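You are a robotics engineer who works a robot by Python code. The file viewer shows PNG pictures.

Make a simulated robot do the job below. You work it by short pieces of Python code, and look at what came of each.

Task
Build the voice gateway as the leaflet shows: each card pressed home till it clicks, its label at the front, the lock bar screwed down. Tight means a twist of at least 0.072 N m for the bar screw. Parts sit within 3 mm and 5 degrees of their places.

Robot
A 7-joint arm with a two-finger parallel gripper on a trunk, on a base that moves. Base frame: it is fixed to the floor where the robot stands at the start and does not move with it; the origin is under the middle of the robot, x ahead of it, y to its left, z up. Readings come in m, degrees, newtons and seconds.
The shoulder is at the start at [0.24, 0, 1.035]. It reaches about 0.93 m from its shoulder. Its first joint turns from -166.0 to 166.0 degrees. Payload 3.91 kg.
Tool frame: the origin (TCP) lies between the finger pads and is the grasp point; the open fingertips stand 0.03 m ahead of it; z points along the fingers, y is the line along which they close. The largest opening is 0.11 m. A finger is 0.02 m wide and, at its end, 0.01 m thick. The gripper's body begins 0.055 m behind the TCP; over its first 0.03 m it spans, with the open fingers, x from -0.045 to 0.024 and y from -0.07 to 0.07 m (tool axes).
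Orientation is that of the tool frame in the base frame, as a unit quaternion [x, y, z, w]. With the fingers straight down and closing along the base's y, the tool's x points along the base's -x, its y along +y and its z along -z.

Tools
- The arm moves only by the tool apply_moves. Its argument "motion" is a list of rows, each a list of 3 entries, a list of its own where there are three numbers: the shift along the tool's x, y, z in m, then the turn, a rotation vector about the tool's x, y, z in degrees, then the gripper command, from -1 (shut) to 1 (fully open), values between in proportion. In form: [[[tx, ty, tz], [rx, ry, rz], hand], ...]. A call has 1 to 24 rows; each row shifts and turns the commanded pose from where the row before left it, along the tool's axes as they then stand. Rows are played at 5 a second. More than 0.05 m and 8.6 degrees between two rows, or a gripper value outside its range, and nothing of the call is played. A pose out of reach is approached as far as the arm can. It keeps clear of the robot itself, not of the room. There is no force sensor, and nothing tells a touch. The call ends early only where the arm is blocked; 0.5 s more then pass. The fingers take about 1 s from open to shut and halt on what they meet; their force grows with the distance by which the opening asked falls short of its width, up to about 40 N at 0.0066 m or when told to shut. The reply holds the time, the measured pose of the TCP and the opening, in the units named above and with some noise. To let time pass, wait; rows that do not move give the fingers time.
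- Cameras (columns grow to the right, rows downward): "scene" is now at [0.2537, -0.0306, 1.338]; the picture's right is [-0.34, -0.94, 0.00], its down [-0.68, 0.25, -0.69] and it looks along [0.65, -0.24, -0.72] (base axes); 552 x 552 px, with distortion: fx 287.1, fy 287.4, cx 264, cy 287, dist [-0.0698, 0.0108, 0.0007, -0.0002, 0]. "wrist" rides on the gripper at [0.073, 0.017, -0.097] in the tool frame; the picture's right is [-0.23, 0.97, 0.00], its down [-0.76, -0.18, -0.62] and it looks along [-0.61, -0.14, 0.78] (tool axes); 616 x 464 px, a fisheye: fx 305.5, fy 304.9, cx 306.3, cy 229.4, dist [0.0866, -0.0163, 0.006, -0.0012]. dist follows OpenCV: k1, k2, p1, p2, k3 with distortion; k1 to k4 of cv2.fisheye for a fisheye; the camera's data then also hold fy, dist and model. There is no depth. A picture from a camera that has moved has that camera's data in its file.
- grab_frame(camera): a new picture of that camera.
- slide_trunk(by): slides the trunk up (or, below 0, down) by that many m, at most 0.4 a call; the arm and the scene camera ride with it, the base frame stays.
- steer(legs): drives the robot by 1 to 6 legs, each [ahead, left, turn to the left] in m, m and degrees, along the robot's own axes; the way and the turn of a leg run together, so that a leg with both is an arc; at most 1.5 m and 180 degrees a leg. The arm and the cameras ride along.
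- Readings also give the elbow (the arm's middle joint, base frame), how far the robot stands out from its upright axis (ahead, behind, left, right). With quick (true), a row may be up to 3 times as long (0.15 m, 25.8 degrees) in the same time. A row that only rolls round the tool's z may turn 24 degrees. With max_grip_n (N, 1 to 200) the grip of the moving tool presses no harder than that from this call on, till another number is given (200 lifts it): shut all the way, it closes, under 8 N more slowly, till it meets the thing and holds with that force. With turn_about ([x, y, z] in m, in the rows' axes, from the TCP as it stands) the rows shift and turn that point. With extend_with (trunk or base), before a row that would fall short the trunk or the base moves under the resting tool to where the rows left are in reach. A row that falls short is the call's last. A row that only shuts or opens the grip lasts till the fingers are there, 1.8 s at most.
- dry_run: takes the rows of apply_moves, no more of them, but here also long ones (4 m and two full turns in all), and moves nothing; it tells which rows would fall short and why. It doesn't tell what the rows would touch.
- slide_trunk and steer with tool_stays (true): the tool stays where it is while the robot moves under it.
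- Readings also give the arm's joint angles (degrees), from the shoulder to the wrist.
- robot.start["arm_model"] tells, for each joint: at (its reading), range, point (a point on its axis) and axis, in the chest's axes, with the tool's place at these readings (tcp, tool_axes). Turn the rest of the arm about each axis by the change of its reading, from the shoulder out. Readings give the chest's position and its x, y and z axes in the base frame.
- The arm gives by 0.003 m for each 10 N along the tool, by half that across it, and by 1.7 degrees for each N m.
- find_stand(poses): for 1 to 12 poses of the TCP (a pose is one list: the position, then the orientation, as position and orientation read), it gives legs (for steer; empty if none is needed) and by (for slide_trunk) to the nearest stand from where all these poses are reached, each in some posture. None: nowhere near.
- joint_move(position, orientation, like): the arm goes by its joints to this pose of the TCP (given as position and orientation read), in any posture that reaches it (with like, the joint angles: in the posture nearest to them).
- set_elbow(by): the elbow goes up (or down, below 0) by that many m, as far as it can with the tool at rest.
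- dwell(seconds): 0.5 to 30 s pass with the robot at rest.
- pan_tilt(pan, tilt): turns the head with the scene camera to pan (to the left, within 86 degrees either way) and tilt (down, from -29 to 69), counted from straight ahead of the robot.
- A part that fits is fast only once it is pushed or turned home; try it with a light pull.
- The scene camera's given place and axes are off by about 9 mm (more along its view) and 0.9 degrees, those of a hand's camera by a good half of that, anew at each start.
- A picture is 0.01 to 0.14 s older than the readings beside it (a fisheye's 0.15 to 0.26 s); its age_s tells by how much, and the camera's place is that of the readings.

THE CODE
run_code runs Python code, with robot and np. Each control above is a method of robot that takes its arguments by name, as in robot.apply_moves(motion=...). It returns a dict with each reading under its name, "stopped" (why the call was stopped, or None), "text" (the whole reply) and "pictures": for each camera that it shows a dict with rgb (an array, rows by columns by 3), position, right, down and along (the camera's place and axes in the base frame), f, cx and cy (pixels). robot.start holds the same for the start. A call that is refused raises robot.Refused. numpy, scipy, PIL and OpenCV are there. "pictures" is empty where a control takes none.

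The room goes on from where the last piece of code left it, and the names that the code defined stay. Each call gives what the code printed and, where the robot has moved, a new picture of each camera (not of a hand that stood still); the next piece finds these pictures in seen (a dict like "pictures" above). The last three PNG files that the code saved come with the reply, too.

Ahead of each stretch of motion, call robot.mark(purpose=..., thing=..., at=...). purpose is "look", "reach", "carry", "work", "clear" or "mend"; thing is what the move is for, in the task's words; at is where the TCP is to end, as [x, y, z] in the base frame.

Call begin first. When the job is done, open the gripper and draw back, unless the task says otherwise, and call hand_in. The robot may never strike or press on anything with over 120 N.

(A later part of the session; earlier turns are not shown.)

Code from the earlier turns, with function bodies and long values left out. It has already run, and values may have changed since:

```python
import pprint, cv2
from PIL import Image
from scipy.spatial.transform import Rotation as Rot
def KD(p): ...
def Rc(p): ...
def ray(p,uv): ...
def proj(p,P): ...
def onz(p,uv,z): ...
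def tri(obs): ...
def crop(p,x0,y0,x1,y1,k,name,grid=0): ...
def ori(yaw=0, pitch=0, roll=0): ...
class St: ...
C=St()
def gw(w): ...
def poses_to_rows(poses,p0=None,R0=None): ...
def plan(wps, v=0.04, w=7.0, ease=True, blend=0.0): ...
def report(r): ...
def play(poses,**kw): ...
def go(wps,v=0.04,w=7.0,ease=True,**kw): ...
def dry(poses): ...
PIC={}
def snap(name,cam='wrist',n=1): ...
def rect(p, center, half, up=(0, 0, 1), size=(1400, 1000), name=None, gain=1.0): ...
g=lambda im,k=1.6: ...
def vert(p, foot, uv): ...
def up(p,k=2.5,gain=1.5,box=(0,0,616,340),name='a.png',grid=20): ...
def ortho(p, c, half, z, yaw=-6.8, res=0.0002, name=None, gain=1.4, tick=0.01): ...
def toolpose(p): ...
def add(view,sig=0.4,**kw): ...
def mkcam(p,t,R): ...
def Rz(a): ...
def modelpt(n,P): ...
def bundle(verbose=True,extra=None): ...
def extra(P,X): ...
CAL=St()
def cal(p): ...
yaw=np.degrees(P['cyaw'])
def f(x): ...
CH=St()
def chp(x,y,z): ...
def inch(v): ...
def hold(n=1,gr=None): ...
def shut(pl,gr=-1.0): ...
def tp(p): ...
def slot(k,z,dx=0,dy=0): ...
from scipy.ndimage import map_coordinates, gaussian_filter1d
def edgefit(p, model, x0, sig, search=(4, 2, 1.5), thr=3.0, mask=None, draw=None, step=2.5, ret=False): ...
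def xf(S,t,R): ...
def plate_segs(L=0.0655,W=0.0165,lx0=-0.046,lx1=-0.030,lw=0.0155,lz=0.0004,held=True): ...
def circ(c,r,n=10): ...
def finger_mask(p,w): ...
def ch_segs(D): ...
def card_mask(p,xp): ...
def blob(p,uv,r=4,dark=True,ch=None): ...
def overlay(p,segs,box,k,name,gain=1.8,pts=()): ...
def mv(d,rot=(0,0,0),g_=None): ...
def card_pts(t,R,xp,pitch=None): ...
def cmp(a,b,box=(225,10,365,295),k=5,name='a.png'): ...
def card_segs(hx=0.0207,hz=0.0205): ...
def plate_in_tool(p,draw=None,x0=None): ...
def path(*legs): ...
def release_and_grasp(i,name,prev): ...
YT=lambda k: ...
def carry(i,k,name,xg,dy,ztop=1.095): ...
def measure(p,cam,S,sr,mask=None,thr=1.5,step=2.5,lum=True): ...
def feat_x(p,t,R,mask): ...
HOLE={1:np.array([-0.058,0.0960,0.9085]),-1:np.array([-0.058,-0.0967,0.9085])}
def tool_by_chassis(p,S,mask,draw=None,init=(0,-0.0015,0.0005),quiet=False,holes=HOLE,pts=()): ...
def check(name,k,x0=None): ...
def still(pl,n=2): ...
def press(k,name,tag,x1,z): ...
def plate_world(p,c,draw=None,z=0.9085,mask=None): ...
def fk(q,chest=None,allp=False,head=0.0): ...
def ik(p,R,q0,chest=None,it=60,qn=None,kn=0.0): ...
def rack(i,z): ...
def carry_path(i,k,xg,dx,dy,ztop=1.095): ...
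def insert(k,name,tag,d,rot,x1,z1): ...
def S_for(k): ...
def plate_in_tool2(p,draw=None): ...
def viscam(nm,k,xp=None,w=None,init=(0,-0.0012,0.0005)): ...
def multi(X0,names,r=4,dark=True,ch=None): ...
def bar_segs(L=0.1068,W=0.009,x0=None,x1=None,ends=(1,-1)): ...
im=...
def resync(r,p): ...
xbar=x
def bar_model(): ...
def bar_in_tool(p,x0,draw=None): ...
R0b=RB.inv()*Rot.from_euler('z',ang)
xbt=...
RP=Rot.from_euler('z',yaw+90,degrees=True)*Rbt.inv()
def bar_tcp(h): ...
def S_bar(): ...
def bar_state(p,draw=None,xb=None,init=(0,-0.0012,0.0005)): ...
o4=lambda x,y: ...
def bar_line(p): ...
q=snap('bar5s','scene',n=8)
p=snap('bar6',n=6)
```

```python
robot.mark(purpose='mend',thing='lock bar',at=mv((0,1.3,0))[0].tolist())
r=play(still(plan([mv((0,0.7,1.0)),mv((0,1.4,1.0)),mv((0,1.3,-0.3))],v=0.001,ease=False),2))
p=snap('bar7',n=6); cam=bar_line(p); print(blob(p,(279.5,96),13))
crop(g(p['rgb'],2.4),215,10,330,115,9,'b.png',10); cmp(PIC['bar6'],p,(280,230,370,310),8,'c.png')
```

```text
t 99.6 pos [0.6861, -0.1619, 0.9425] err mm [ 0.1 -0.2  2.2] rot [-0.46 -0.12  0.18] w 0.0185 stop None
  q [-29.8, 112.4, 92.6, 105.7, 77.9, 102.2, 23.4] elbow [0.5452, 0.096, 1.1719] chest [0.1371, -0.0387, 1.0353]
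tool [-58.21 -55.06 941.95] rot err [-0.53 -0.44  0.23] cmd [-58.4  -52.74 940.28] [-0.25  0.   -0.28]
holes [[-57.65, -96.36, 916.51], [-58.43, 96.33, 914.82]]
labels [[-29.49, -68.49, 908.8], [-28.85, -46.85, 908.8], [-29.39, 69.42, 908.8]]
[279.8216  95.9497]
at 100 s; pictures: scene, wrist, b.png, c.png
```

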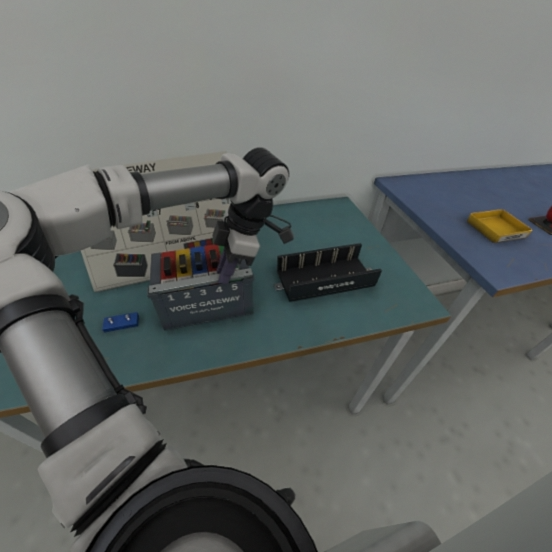

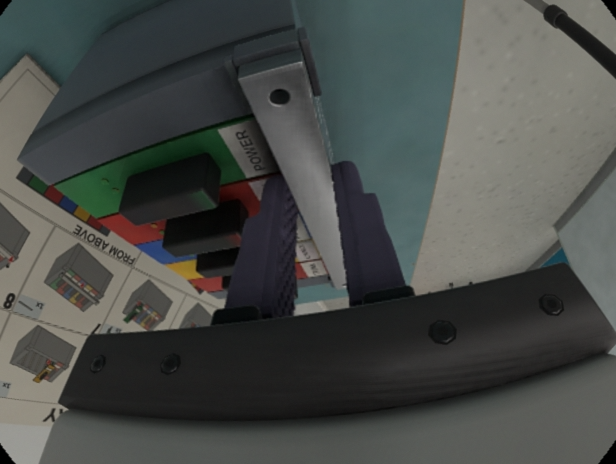

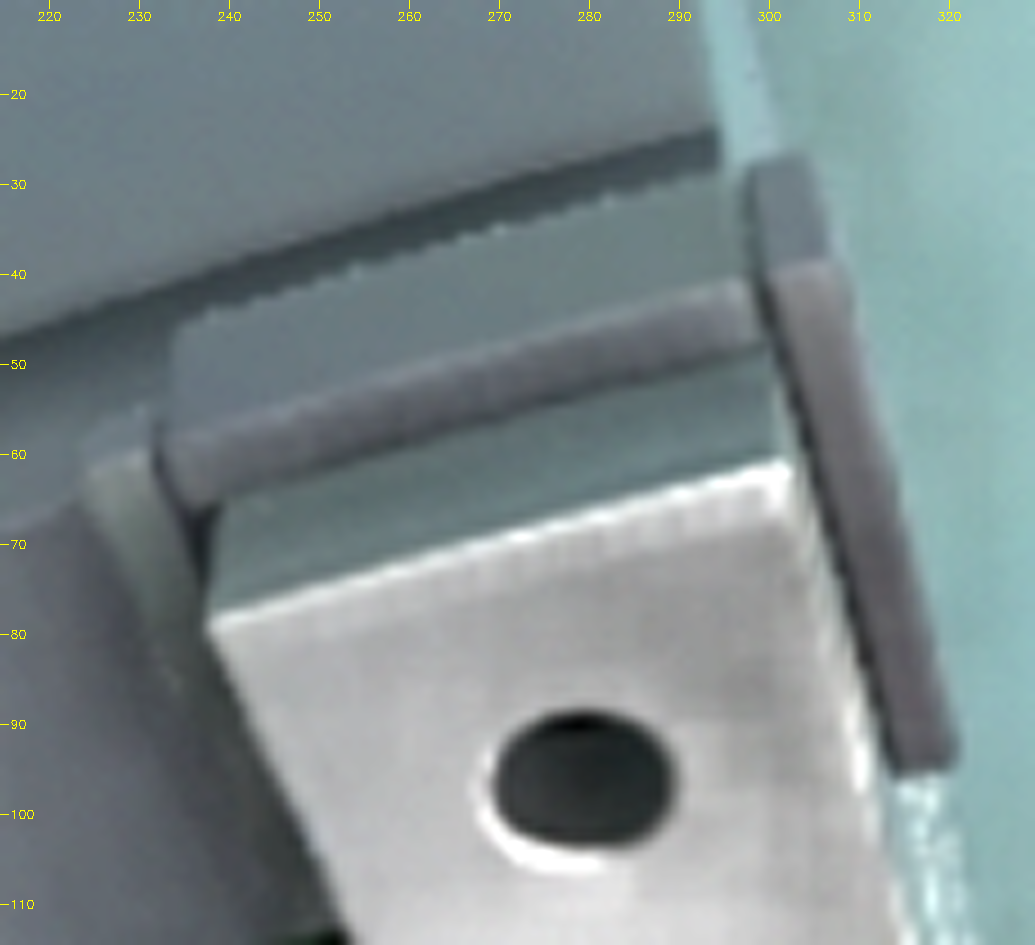

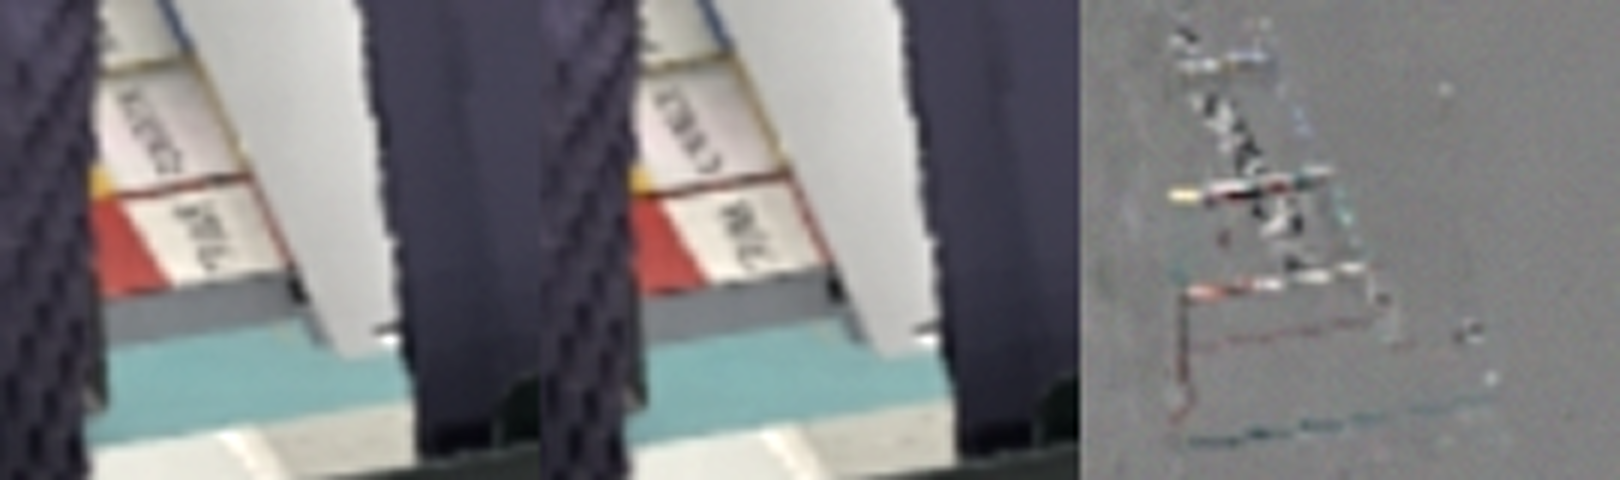

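```python
import matplotlib; matplotlib.use('Agg'); import matplotlib.pyplot as plt
fig,ax=plt.subplots(2,1,figsize=(13,11))
for nm in('bar3','bar4','bar5','bar6','bar7'):
    im=PIC[nm]['rgb'].astype(float); d=np.arange(-36,8,0.2); tg=np.array([64,-16.6]);tg/=np.linalg.norm(tg); nr=np.array([-tg[1],tg[0]])
    Q=np.array([270,68.3])+d[:,None,None]*nr+np.arange(-14,15)[None,:,None]*tg
    pr=np.stack([map_coordinates(im[...,c],[Q[...,1],Q[...,0]],order=3).mean(1) for c in range(3)],-1)
    ax[0].plot(d,pr@[.3,.59,.11],label=nm); ax[1].plot(d,pr[:,1]-pr[:,0])
ax[0].set_ylim(0,80); ax[0].legend(); ax[0].grid(); ax[1].grid(); ax[0].set_xticks(range(-36,8,2)); ax[1].set_xticks(range(-36,8,2)); fig.savefig('a.png',dpi=100)
q=snap('bar7s','scene',n=10)
im=np.vstack([crop(g(PIC[n_]['rgb'],1.8),140,260,262,305,11,'b.png',10) for n_ in('bar5s','bar7s')]); Image.fromarray(im).save('b.png')
```

```text
Traceback (most recent call last):
  File "code70", line 2, in <module>
    import matplotlib; matplotlib.use('Agg'); import matplotlib.pyplot as plt
    ^^^^^^^^^^^^^^^^^
ModuleNotFoundError: No module named 'matplotlib'
at 100 s; pictures: none, as the robot has not moved
```

```python
def strip(nm):
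    im=PIC[nm]['rgb'].astype(float); d=np.arange(-40,8,0.05); tg=np.array([64,-16.6]);tg/=np.linalg.norm(tg); nr=np.array([-tg[1],tg[0]])
    Q=np.array([270,68.3])+d[:,None,None]*nr+np.arange(-14,15)[None,:,None]*tg
    pr=np.stack([map_coordinates(im[...,c],[Q[...,1],Q[...,0]],order=3).mean(1) for c in range(3)],-1)
    o=np.repeat(g(pr,2.6)[:,None],220,1).copy(); Y=pr@[.3,.59,.11]
    for i in range(len(d)): cv2.circle(o,(int(min(Y[i],100)*2),i),1,(255,255,0),-1); cv2.circle(o,(int(60+4*(pr[i,1]-pr[i,0])),i),1,(255,0,0),-1)
    for k in range(-40,8,2): cv2.putText(o,str(k),(190,int((k+40)*20)+4),0,.4,(255,255,255),1)
    cv2.putText(o,nm,(5,20),0,.6,(255,255,255),1); return o
Image.fromarray(np.hstack([strip(n_) for n_ in('bar1','bar3','bar4','bar5','bar6','bar7')])).save('a.png')
q=snap('bar7s','scene',n=10)
im=np.vstack([crop(g(PIC[n_]['rgb'],1.8),140,260,262,305,11,'b.png',10) for n_ in('bar5s','bar7s')]); Image.fromarray(im).save('b.png')
```

```text
at 100 s; pictures: a.png, b.png
```

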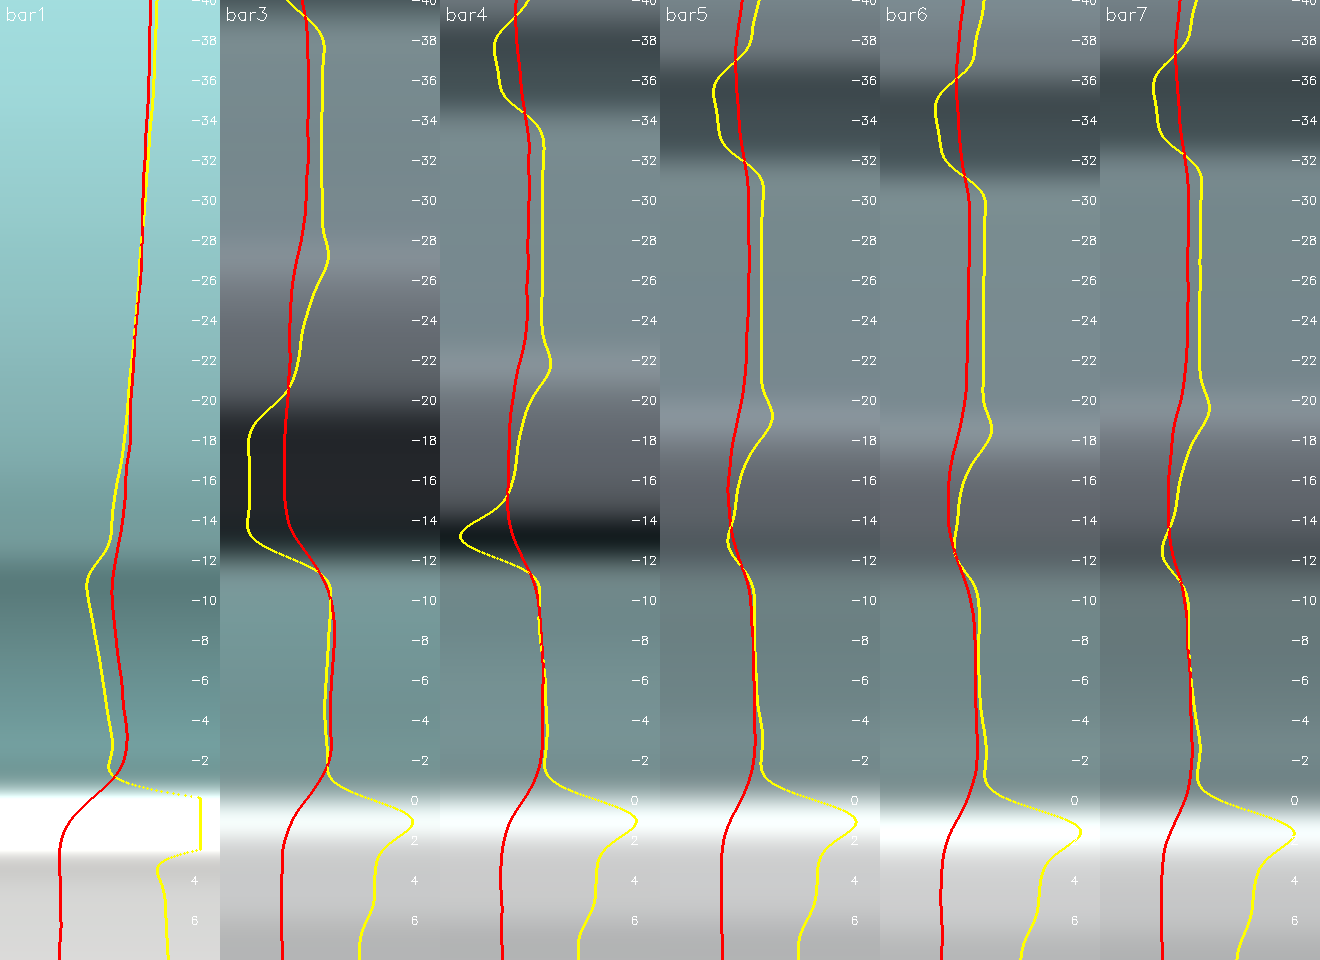

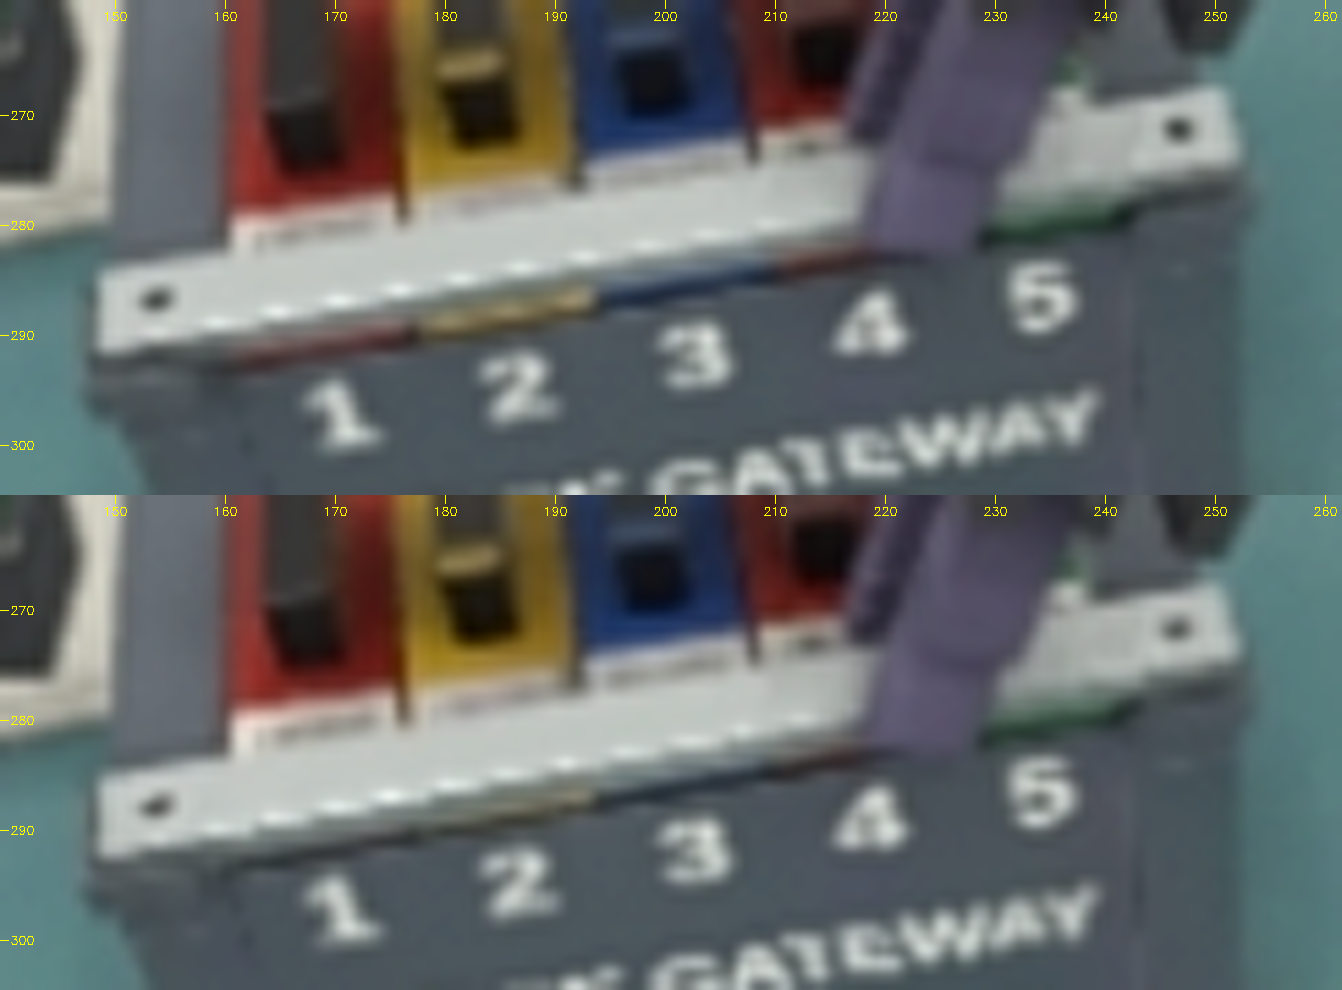

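```python
r=play(still(plan([mv((-0.2,-0.1,2.0)),mv((-0.45,-0.15,2.0)),mv((-0.45,-0.15,1.0)),mv((-0.45,-0.15,0.2))],v=0.001,ease=False),2))
p=snap('bar8',n=6); cam=bar_line(p); print(blob(p,(279.5,96),13))
crop(g(p['rgb'],2.4),215,10,330,115,9,'b.png',10)
q=snap('bar8s','scene',n=10)
im=np.vstack([crop(g(PIC[n_]['rgb'],1.8),140,260,262,305,11,'a.png',10) for n_ in('bar7s','bar8s')]); Image.fromarray(im).save('a.png')
```

```text
t 101.1 pos [0.6861, -0.1618, 0.9425] err mm [ 0.6 -0.   2. ] rot [-0.47 -0.31  0.3 ] w 0.0185 stop None
  q [-29.8, 112.4, 92.6, 105.7, 77.9, 102.2, 23.3] elbow [0.5452, 0.096, 1.1719] chest [0.1371, -0.0387, 1.0353]
tool [-58.28 -55.02 941.83] rot err [-0.5  -0.48  0.36] cmd [-58.85 -52.89 940.48] [-0.25  0.   -0.28]
holes [[-57.61, -96.31, 916.37], [-58.8, 96.38, 914.78]]
labels [[-29.49, -68.51, 908.8], [-28.81, -46.83, 908.8], [-29.53, 69.34, 908.8]]
[279.8022  96.0148]
at 101 s; pictures: scene, wrist, b.png, a.png
```

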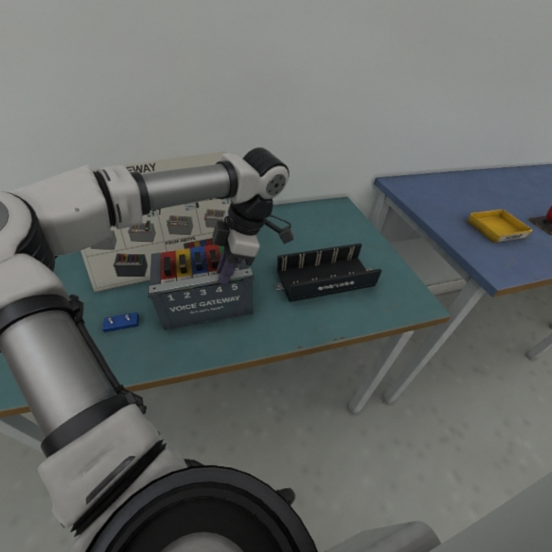

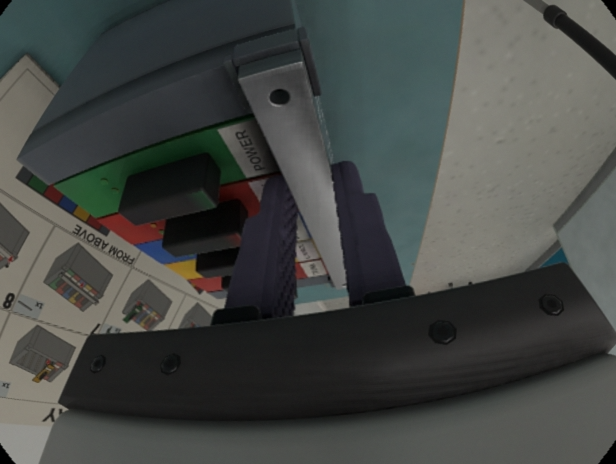

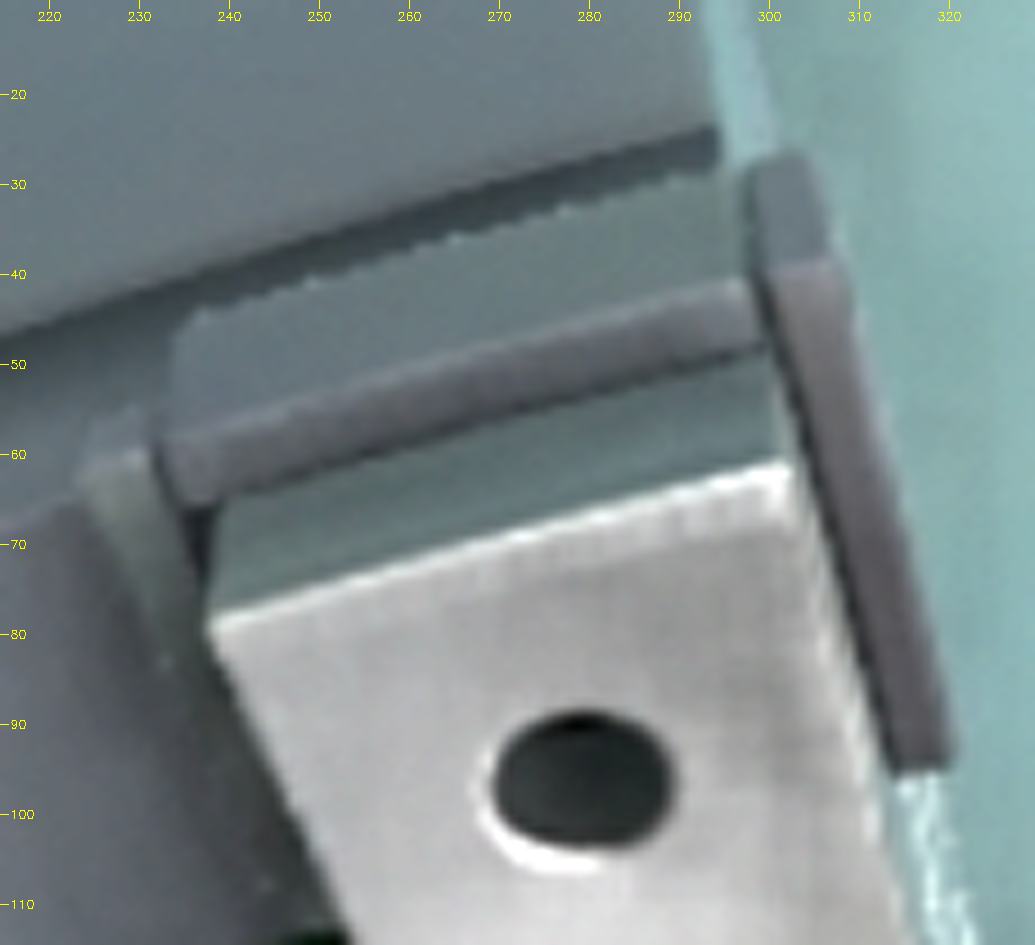

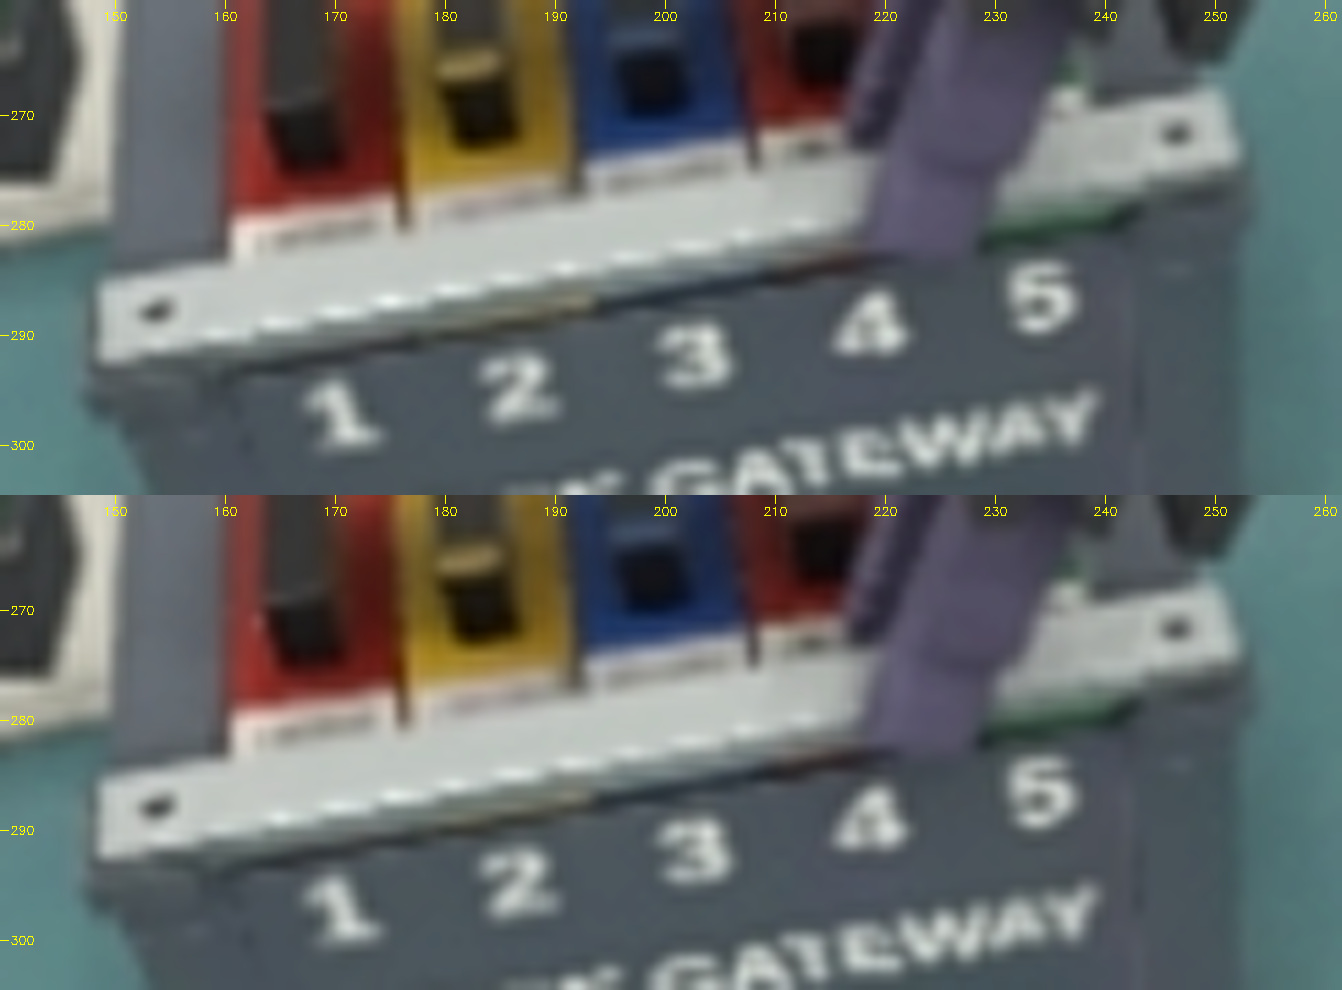

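```python
def ony(cam,uv,y):
    d=CH.R.T@ray(cam,uv); o=inch(cam['position']); return (o+d*(y-o[1])/d[1])*1e3
crop(g(PIC['bar8']['rgb'],1.5),295,255,355,305,20,'a.png',5)
print('cam',inch(cam['position'])*1e3)
for y in(-0.1068,-0.1073,-0.1078): print('near top edge',ony(cam,(270,69.0),y),'bottom',ony(cam,(267,57.3),y))
print('far end top',ony(cam,(341,289),0.1066),'left wall outer edge',ony(cam,(312,285.2),0.1071))
cs=cal(PIC['bar8s']); 
uL=blob(PIC['bar8s'],(153.7,287.8),2.5);uR=blob(PIC['bar8s'],(246.3,271.6),2.5); print(uL,uR)
print([ (vert(cs,chp(*HOLE[k]),u)) [2] for k,u in((1,uL),(-1,uR))], proj(cs,[chp(*HOLE[1]),chp(*HOLE[-1])]))
c0=cal(PIC['bar0']); 
xx,inf=edgefit(c0,lambda x: xf(bar_segs(0.1069,x[4]),x[:3],Rot.from_euler('z',x[3])),[*xbar[:4],0.00995],[.004,.004,.003,.01,.001],search=(3,1.5),thr=6); print('bar0 free width',inch(xx[:3])*1e3,xx[4],inf)
top=onz(c0,[(299.5,51),(247,65)],xx[2]); print(top[:,2]-[vert(c0,top[0],(298.2,42.3))[2],vert(c0,top[1],(248.3,55.7))[2]])
```

```text
cam [ -71.7009 -153.5091  998.7548]
near top edge [ -57.7956 -106.8     916.7672] bottom [ -56.8471 -106.8     909.1391]
near top edge [ -57.9445 -107.3     917.6449] bottom [ -57.0061 -107.3     910.0984]
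near top edge [ -58.0933 -107.8     918.5225] bottom [ -57.1651 -107.8     911.0577]
far end top [-53.987 106.6   915.978] left wall outer edge [-28.3682 107.1    908.0818]
[153.8544 287.9501] [246.4831 271.704 ]
[np.float64(0.9155931661077401), np.float64(0.9188425319764026)] [[154.5308 290.4138]
 [246.3065 275.2297]]
bar0 free width [ -36.6372 -154.0584  786.2984] 0.00981579156279328 {'n': 201, 'med': 0.1, 'seg': [0.03, -0.03, -0.08, -0.0], 'sd': array([0.0001, 0.    , 0.0002, 0.0003, 0.    ])}
[0.0068 0.0069]
at 101 s; pictures: a.png
```

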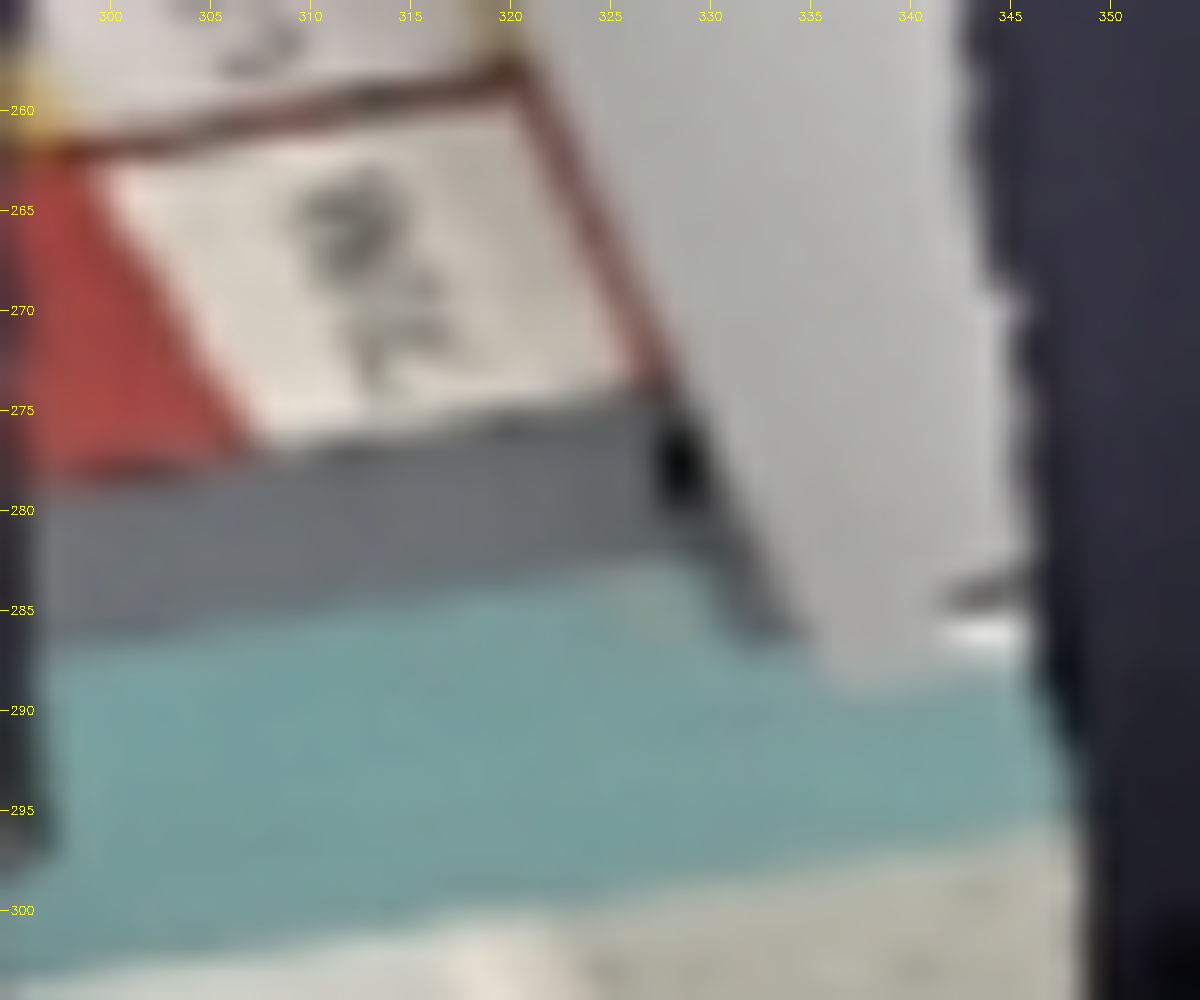

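```python
def front(p,x=-0.0677,res=0.0005):
    y,z=np.meshgrid(np.arange(0.12,-0.12,-res),np.arange(0.935,0.835,-res)); Q=CH.o+np.stack([np.full_like(y,x),y,z],-1)@CH.R.T
    uv=proj(p,Q.reshape(-1,3)).reshape(*y.shape,2).astype(np.float32); return cv2.remap(p['rgb'],uv[...,0],uv[...,1],cv2.INTER_CUBIC)
def digit_off(p,ref):
    a=front(ref).astype(np.float32).mean(2); b=front(p).astype(np.float32).mean(2); out=[]
    for yc in(0.068,0.034,0,-0.034,-0.068):
        X0=int((0.12-yc)/0.0005); sl=(slice(78,135),slice(X0-28,X0+28)); M=np.eye(2,3,dtype=np.float32)
        cc,M=cv2.findTransformECC(a[sl].copy(),b[sl].copy(),M,cv2.MOTION_TRANSLATION,(3,200,1e-6),None,3); out.append((-M[0,2]*0.5,-M[1,2]*0.5))
    return np.array(out)
refs=[cal(PIC[n_]) for n_ in('scene1','h1s','h2s')]
def onx(cam,uv,x):
    d=CH.R.T@ray(cam,uv); o=inch(cam['position']); return (o+d*(x-o[0])/d[0])*1e3
for rf in refs:
    off=digit_off(cs,rf); k=np.polyfit([68,34,0,-34,-68],off[:,1],1)
    hz=[onx(rf,blob(rf,proj(rf,chp(*HOLE[s_])),2.5),-0.058)[2] for s_ in(1,-1)]
    bz=[onx(cs,uL,-0.0586)[2]-np.polyval(k,96),onx(cs,uR,-0.0577)[2]-np.polyval(k,-96)]
    print(off[:,1].round(2),'floor',np.round(hz,2),'bar top',np.round(bz,2),'diff',(np.array(bz)-hz).round(2))
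Image.fromarray(cv2.resize(g(np.vstack([front(refs[0]),front(cs)]),1.8),None,fx=3,fy=3)).save('a.png')
```

```text
[ 0.23  0.09 -0.11 -0.38 -0.37] floor [908.53 908.33] bar top [915.93 919.02] diff [ 7.4  10.68]
[ 0.2  -0.06  0.21 -0.56 -0.72] floor [908.63 908.49] bar top [915.82 919.29] diff [ 7.19 10.8 ]
[ 0.15 -0.15  0.12 -0.61 -0.82] floor [908.65 908.61] bar top [915.88 919.38] diff [ 7.23 10.77]
at 101 s; pictures: a.png
```

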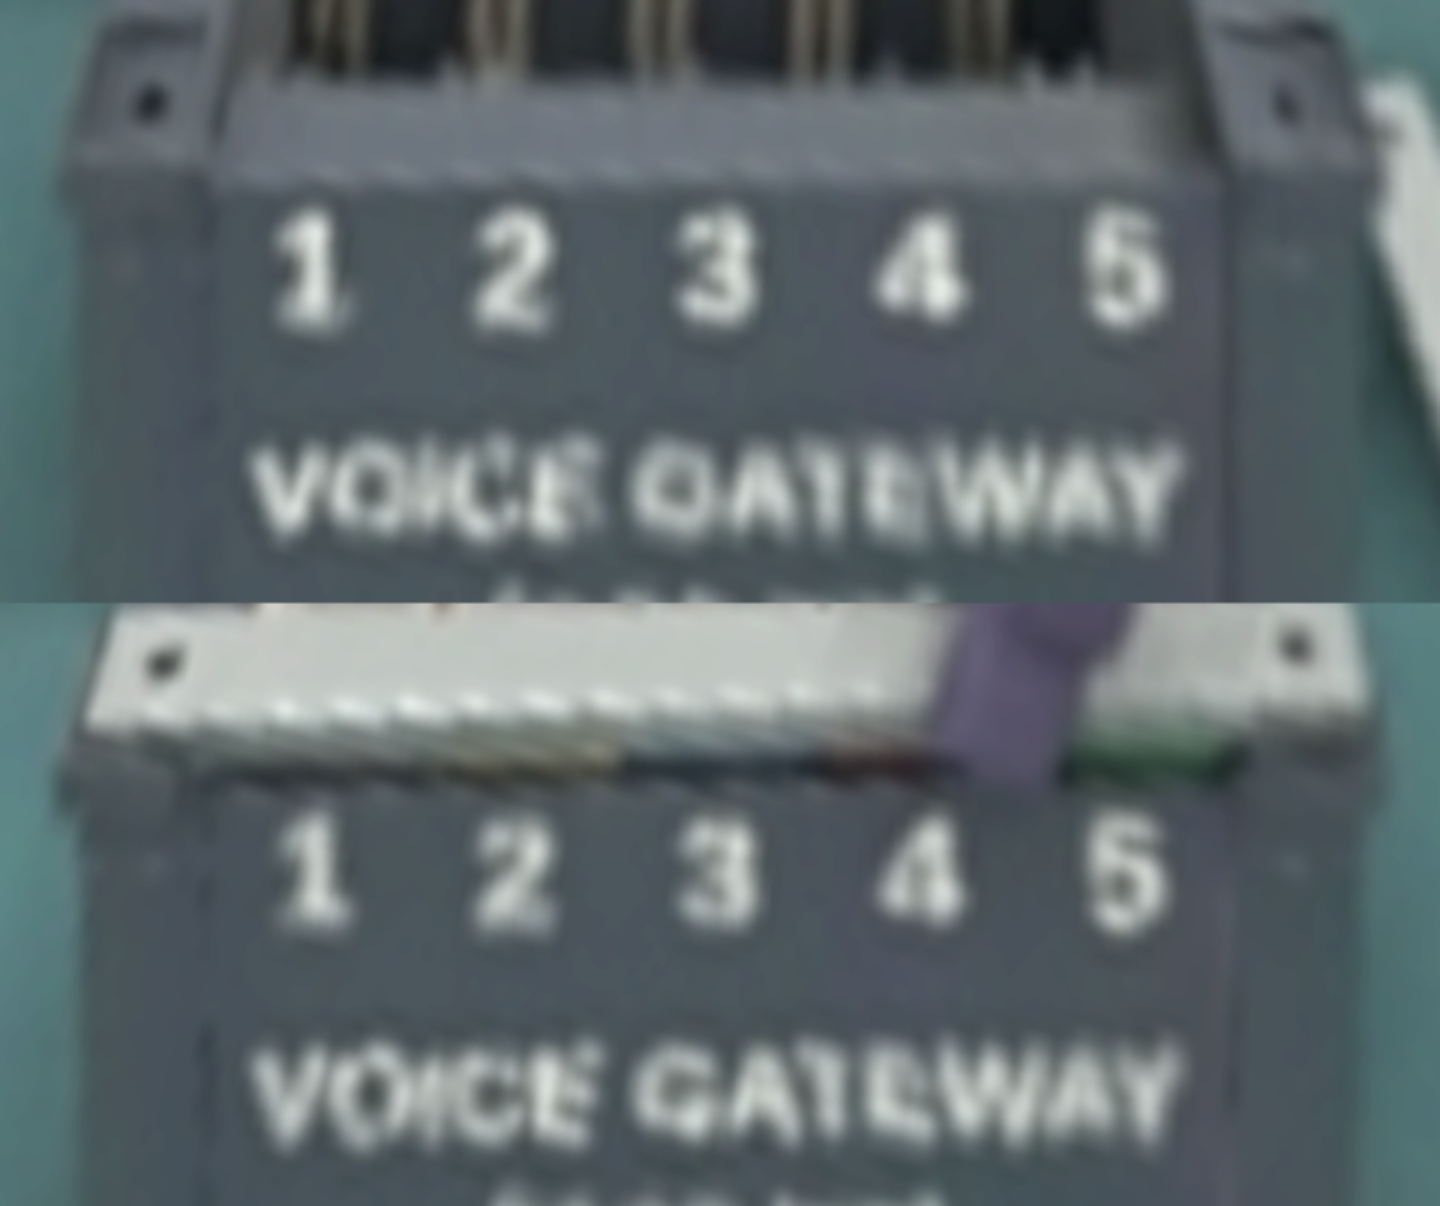

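```python
r=play(still(plan([mv((0.2,0.4,2.0)),mv((0.2,1.5,2.0)),mv((0.2,1.3,0.0),(0.3,0,0)),mv((0.2,0.9,-1.5),(0.5,0,0))],v=0.0013,ease=False),2))
def bar_h(name):
    q=snap(name,'scene',n=10); cs=cal(q); uL=blob(q,(153.8,288),2.5);uR=blob(q,(246.3,272.3),2.5); rf=refs[0]
    off=digit_off(cs,rf); k=np.polyfit([68,34,0,-34,-68],off[:,1],1)
    print('bar top over floor L,R',round(onx(cs,uL,-0.058)[2]-np.polyval(k,96)-908.55,2),round(onx(cs,uR,-0.058)[2]-np.polyval(k,-96)-908.45,2),uL,uR); return cs
p=snap('bar9',n=6); cam=bar_line(p); print(blob(p,(279.5,96),13))
crop(g(p['rgb'],2.4),215,10,330,115,9,'b.png',10)
cs=bar_h('bar9s'); Image.fromarray(cv2.resize(g(front(cs),1.8),None,fx=3,fy=3)).save('a.png')
```

```text
t 102.8 pos [0.6853, -0.1626, 0.9402] err mm [-0.5 -1.7  1.2] rot [ 0.02 -0.32  0.3 ] w 0.0185 stop None
  q [-29.5, 112.5, 93.3, 105.9, 78.4, 102.4, 23.1] elbow [0.5449, 0.0903, 1.172] chest [0.1371, -0.0388, 1.0352]
tool [-58.22 -53.84 939.12] rot err [ 0.5  -0.65  0.28] cmd [-58.65 -51.99 938.98] [ 0.25  0.   -0.28]
holes [[-57.52, -94.67, 912.94], [-58.49, 98.02, 914.71]]
labels [[-29.46, -68.49, 908.8], [-29.94, -48.32, 908.8], [-29.33, 69.47, 908.8]]
[279.6125  95.9583]
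bar top over floor L,R 6.78 7.55 [152.8447 288.1403] [245.9521 272.8855]
at 103 s; pictures: scene, wrist, b.png, a.png
```

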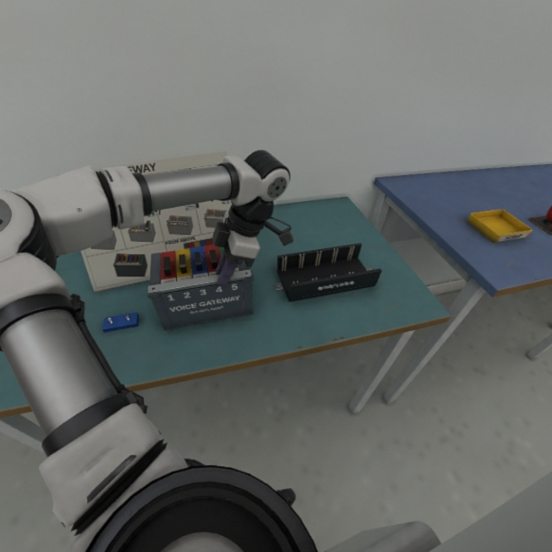

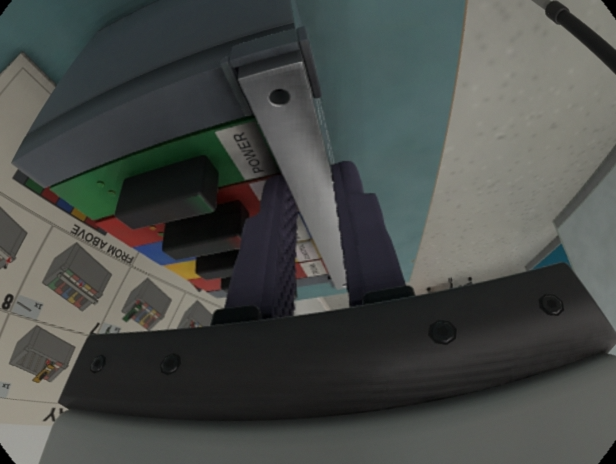

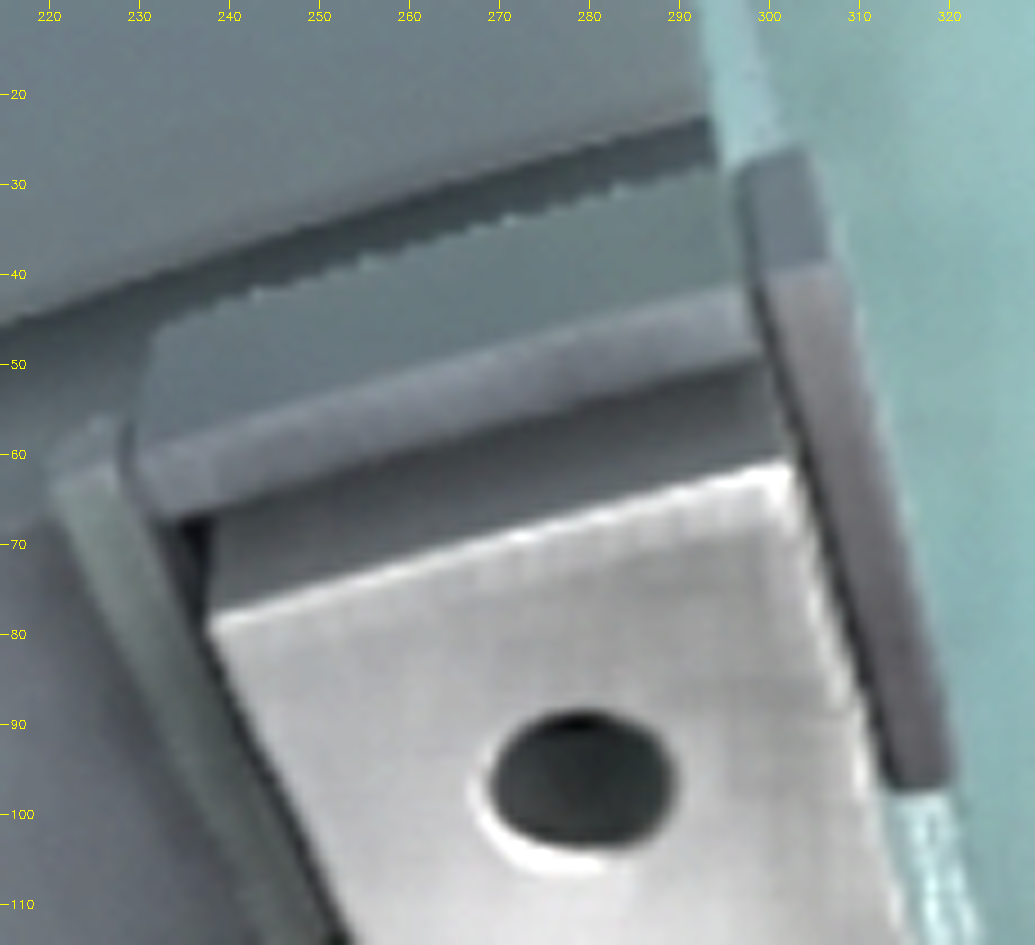

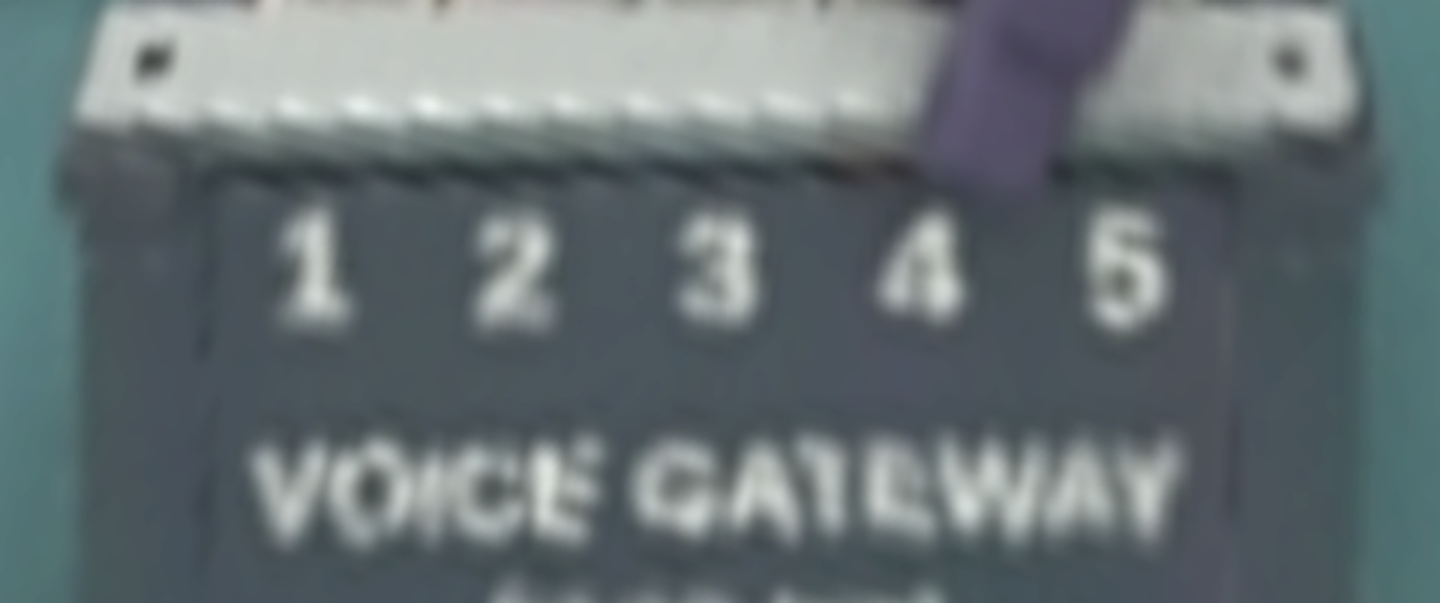

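```python
def RVy(a): return ori(yaw+a,0)
tgt=chp(-0.050,-0.036,0.972)
robot.mark(purpose='clear',thing='lock bar',at=tgt.tolist())
play([(C.p.copy(),C.R,gw(0.026))])
r=play(still(path(([(C.p+[0,0,0.016],None,None)],0.008),([(tgt,RVy(90),gw(0.026))],0.02)),3))
p=snap('hR',n=6); tp(p); up(p,gain=1.3)
c=cal(p); ortho(c,chp(*HOLE[-1]),(0.02,0.025),0.9155,yaw,0.00005,'b.png',1.8,0.002);
```

```text
t 103.6 pos [0.685, -0.1623, 0.9397] err mm [-0.8 -1.4  0.7] rot [0.22 0.04 0.13] w 0.0255 stop None
  q [-29.3, 112.4, 93.4, 105.6, 78.2, 102.6, 23.4] elbow [0.5461, 0.0911, 1.1713] chest [0.137, -0.0387, 1.0352]
t 105.5 pos [0.6955, -0.1462, 0.9718] err mm [-0.8 -0.1 -0.2] rot [ 0.07 -0.25  0.11] w 0.0256 stop None
  q [-42.4, 106.3, 80.9, 106.0, 72.1, 93.8, 31.4] elbow [0.5149, 0.1665, 1.1441] chest [0.1374, -0.0387, 1.0351]
tool in chassis frame mm [-51.03 -35.77 971.34] rot [-0.24 -0.19 89.87] cmd [-50. -36. 972.]
at 106 s; pictures: scene, wrist, a.png, b.png
```

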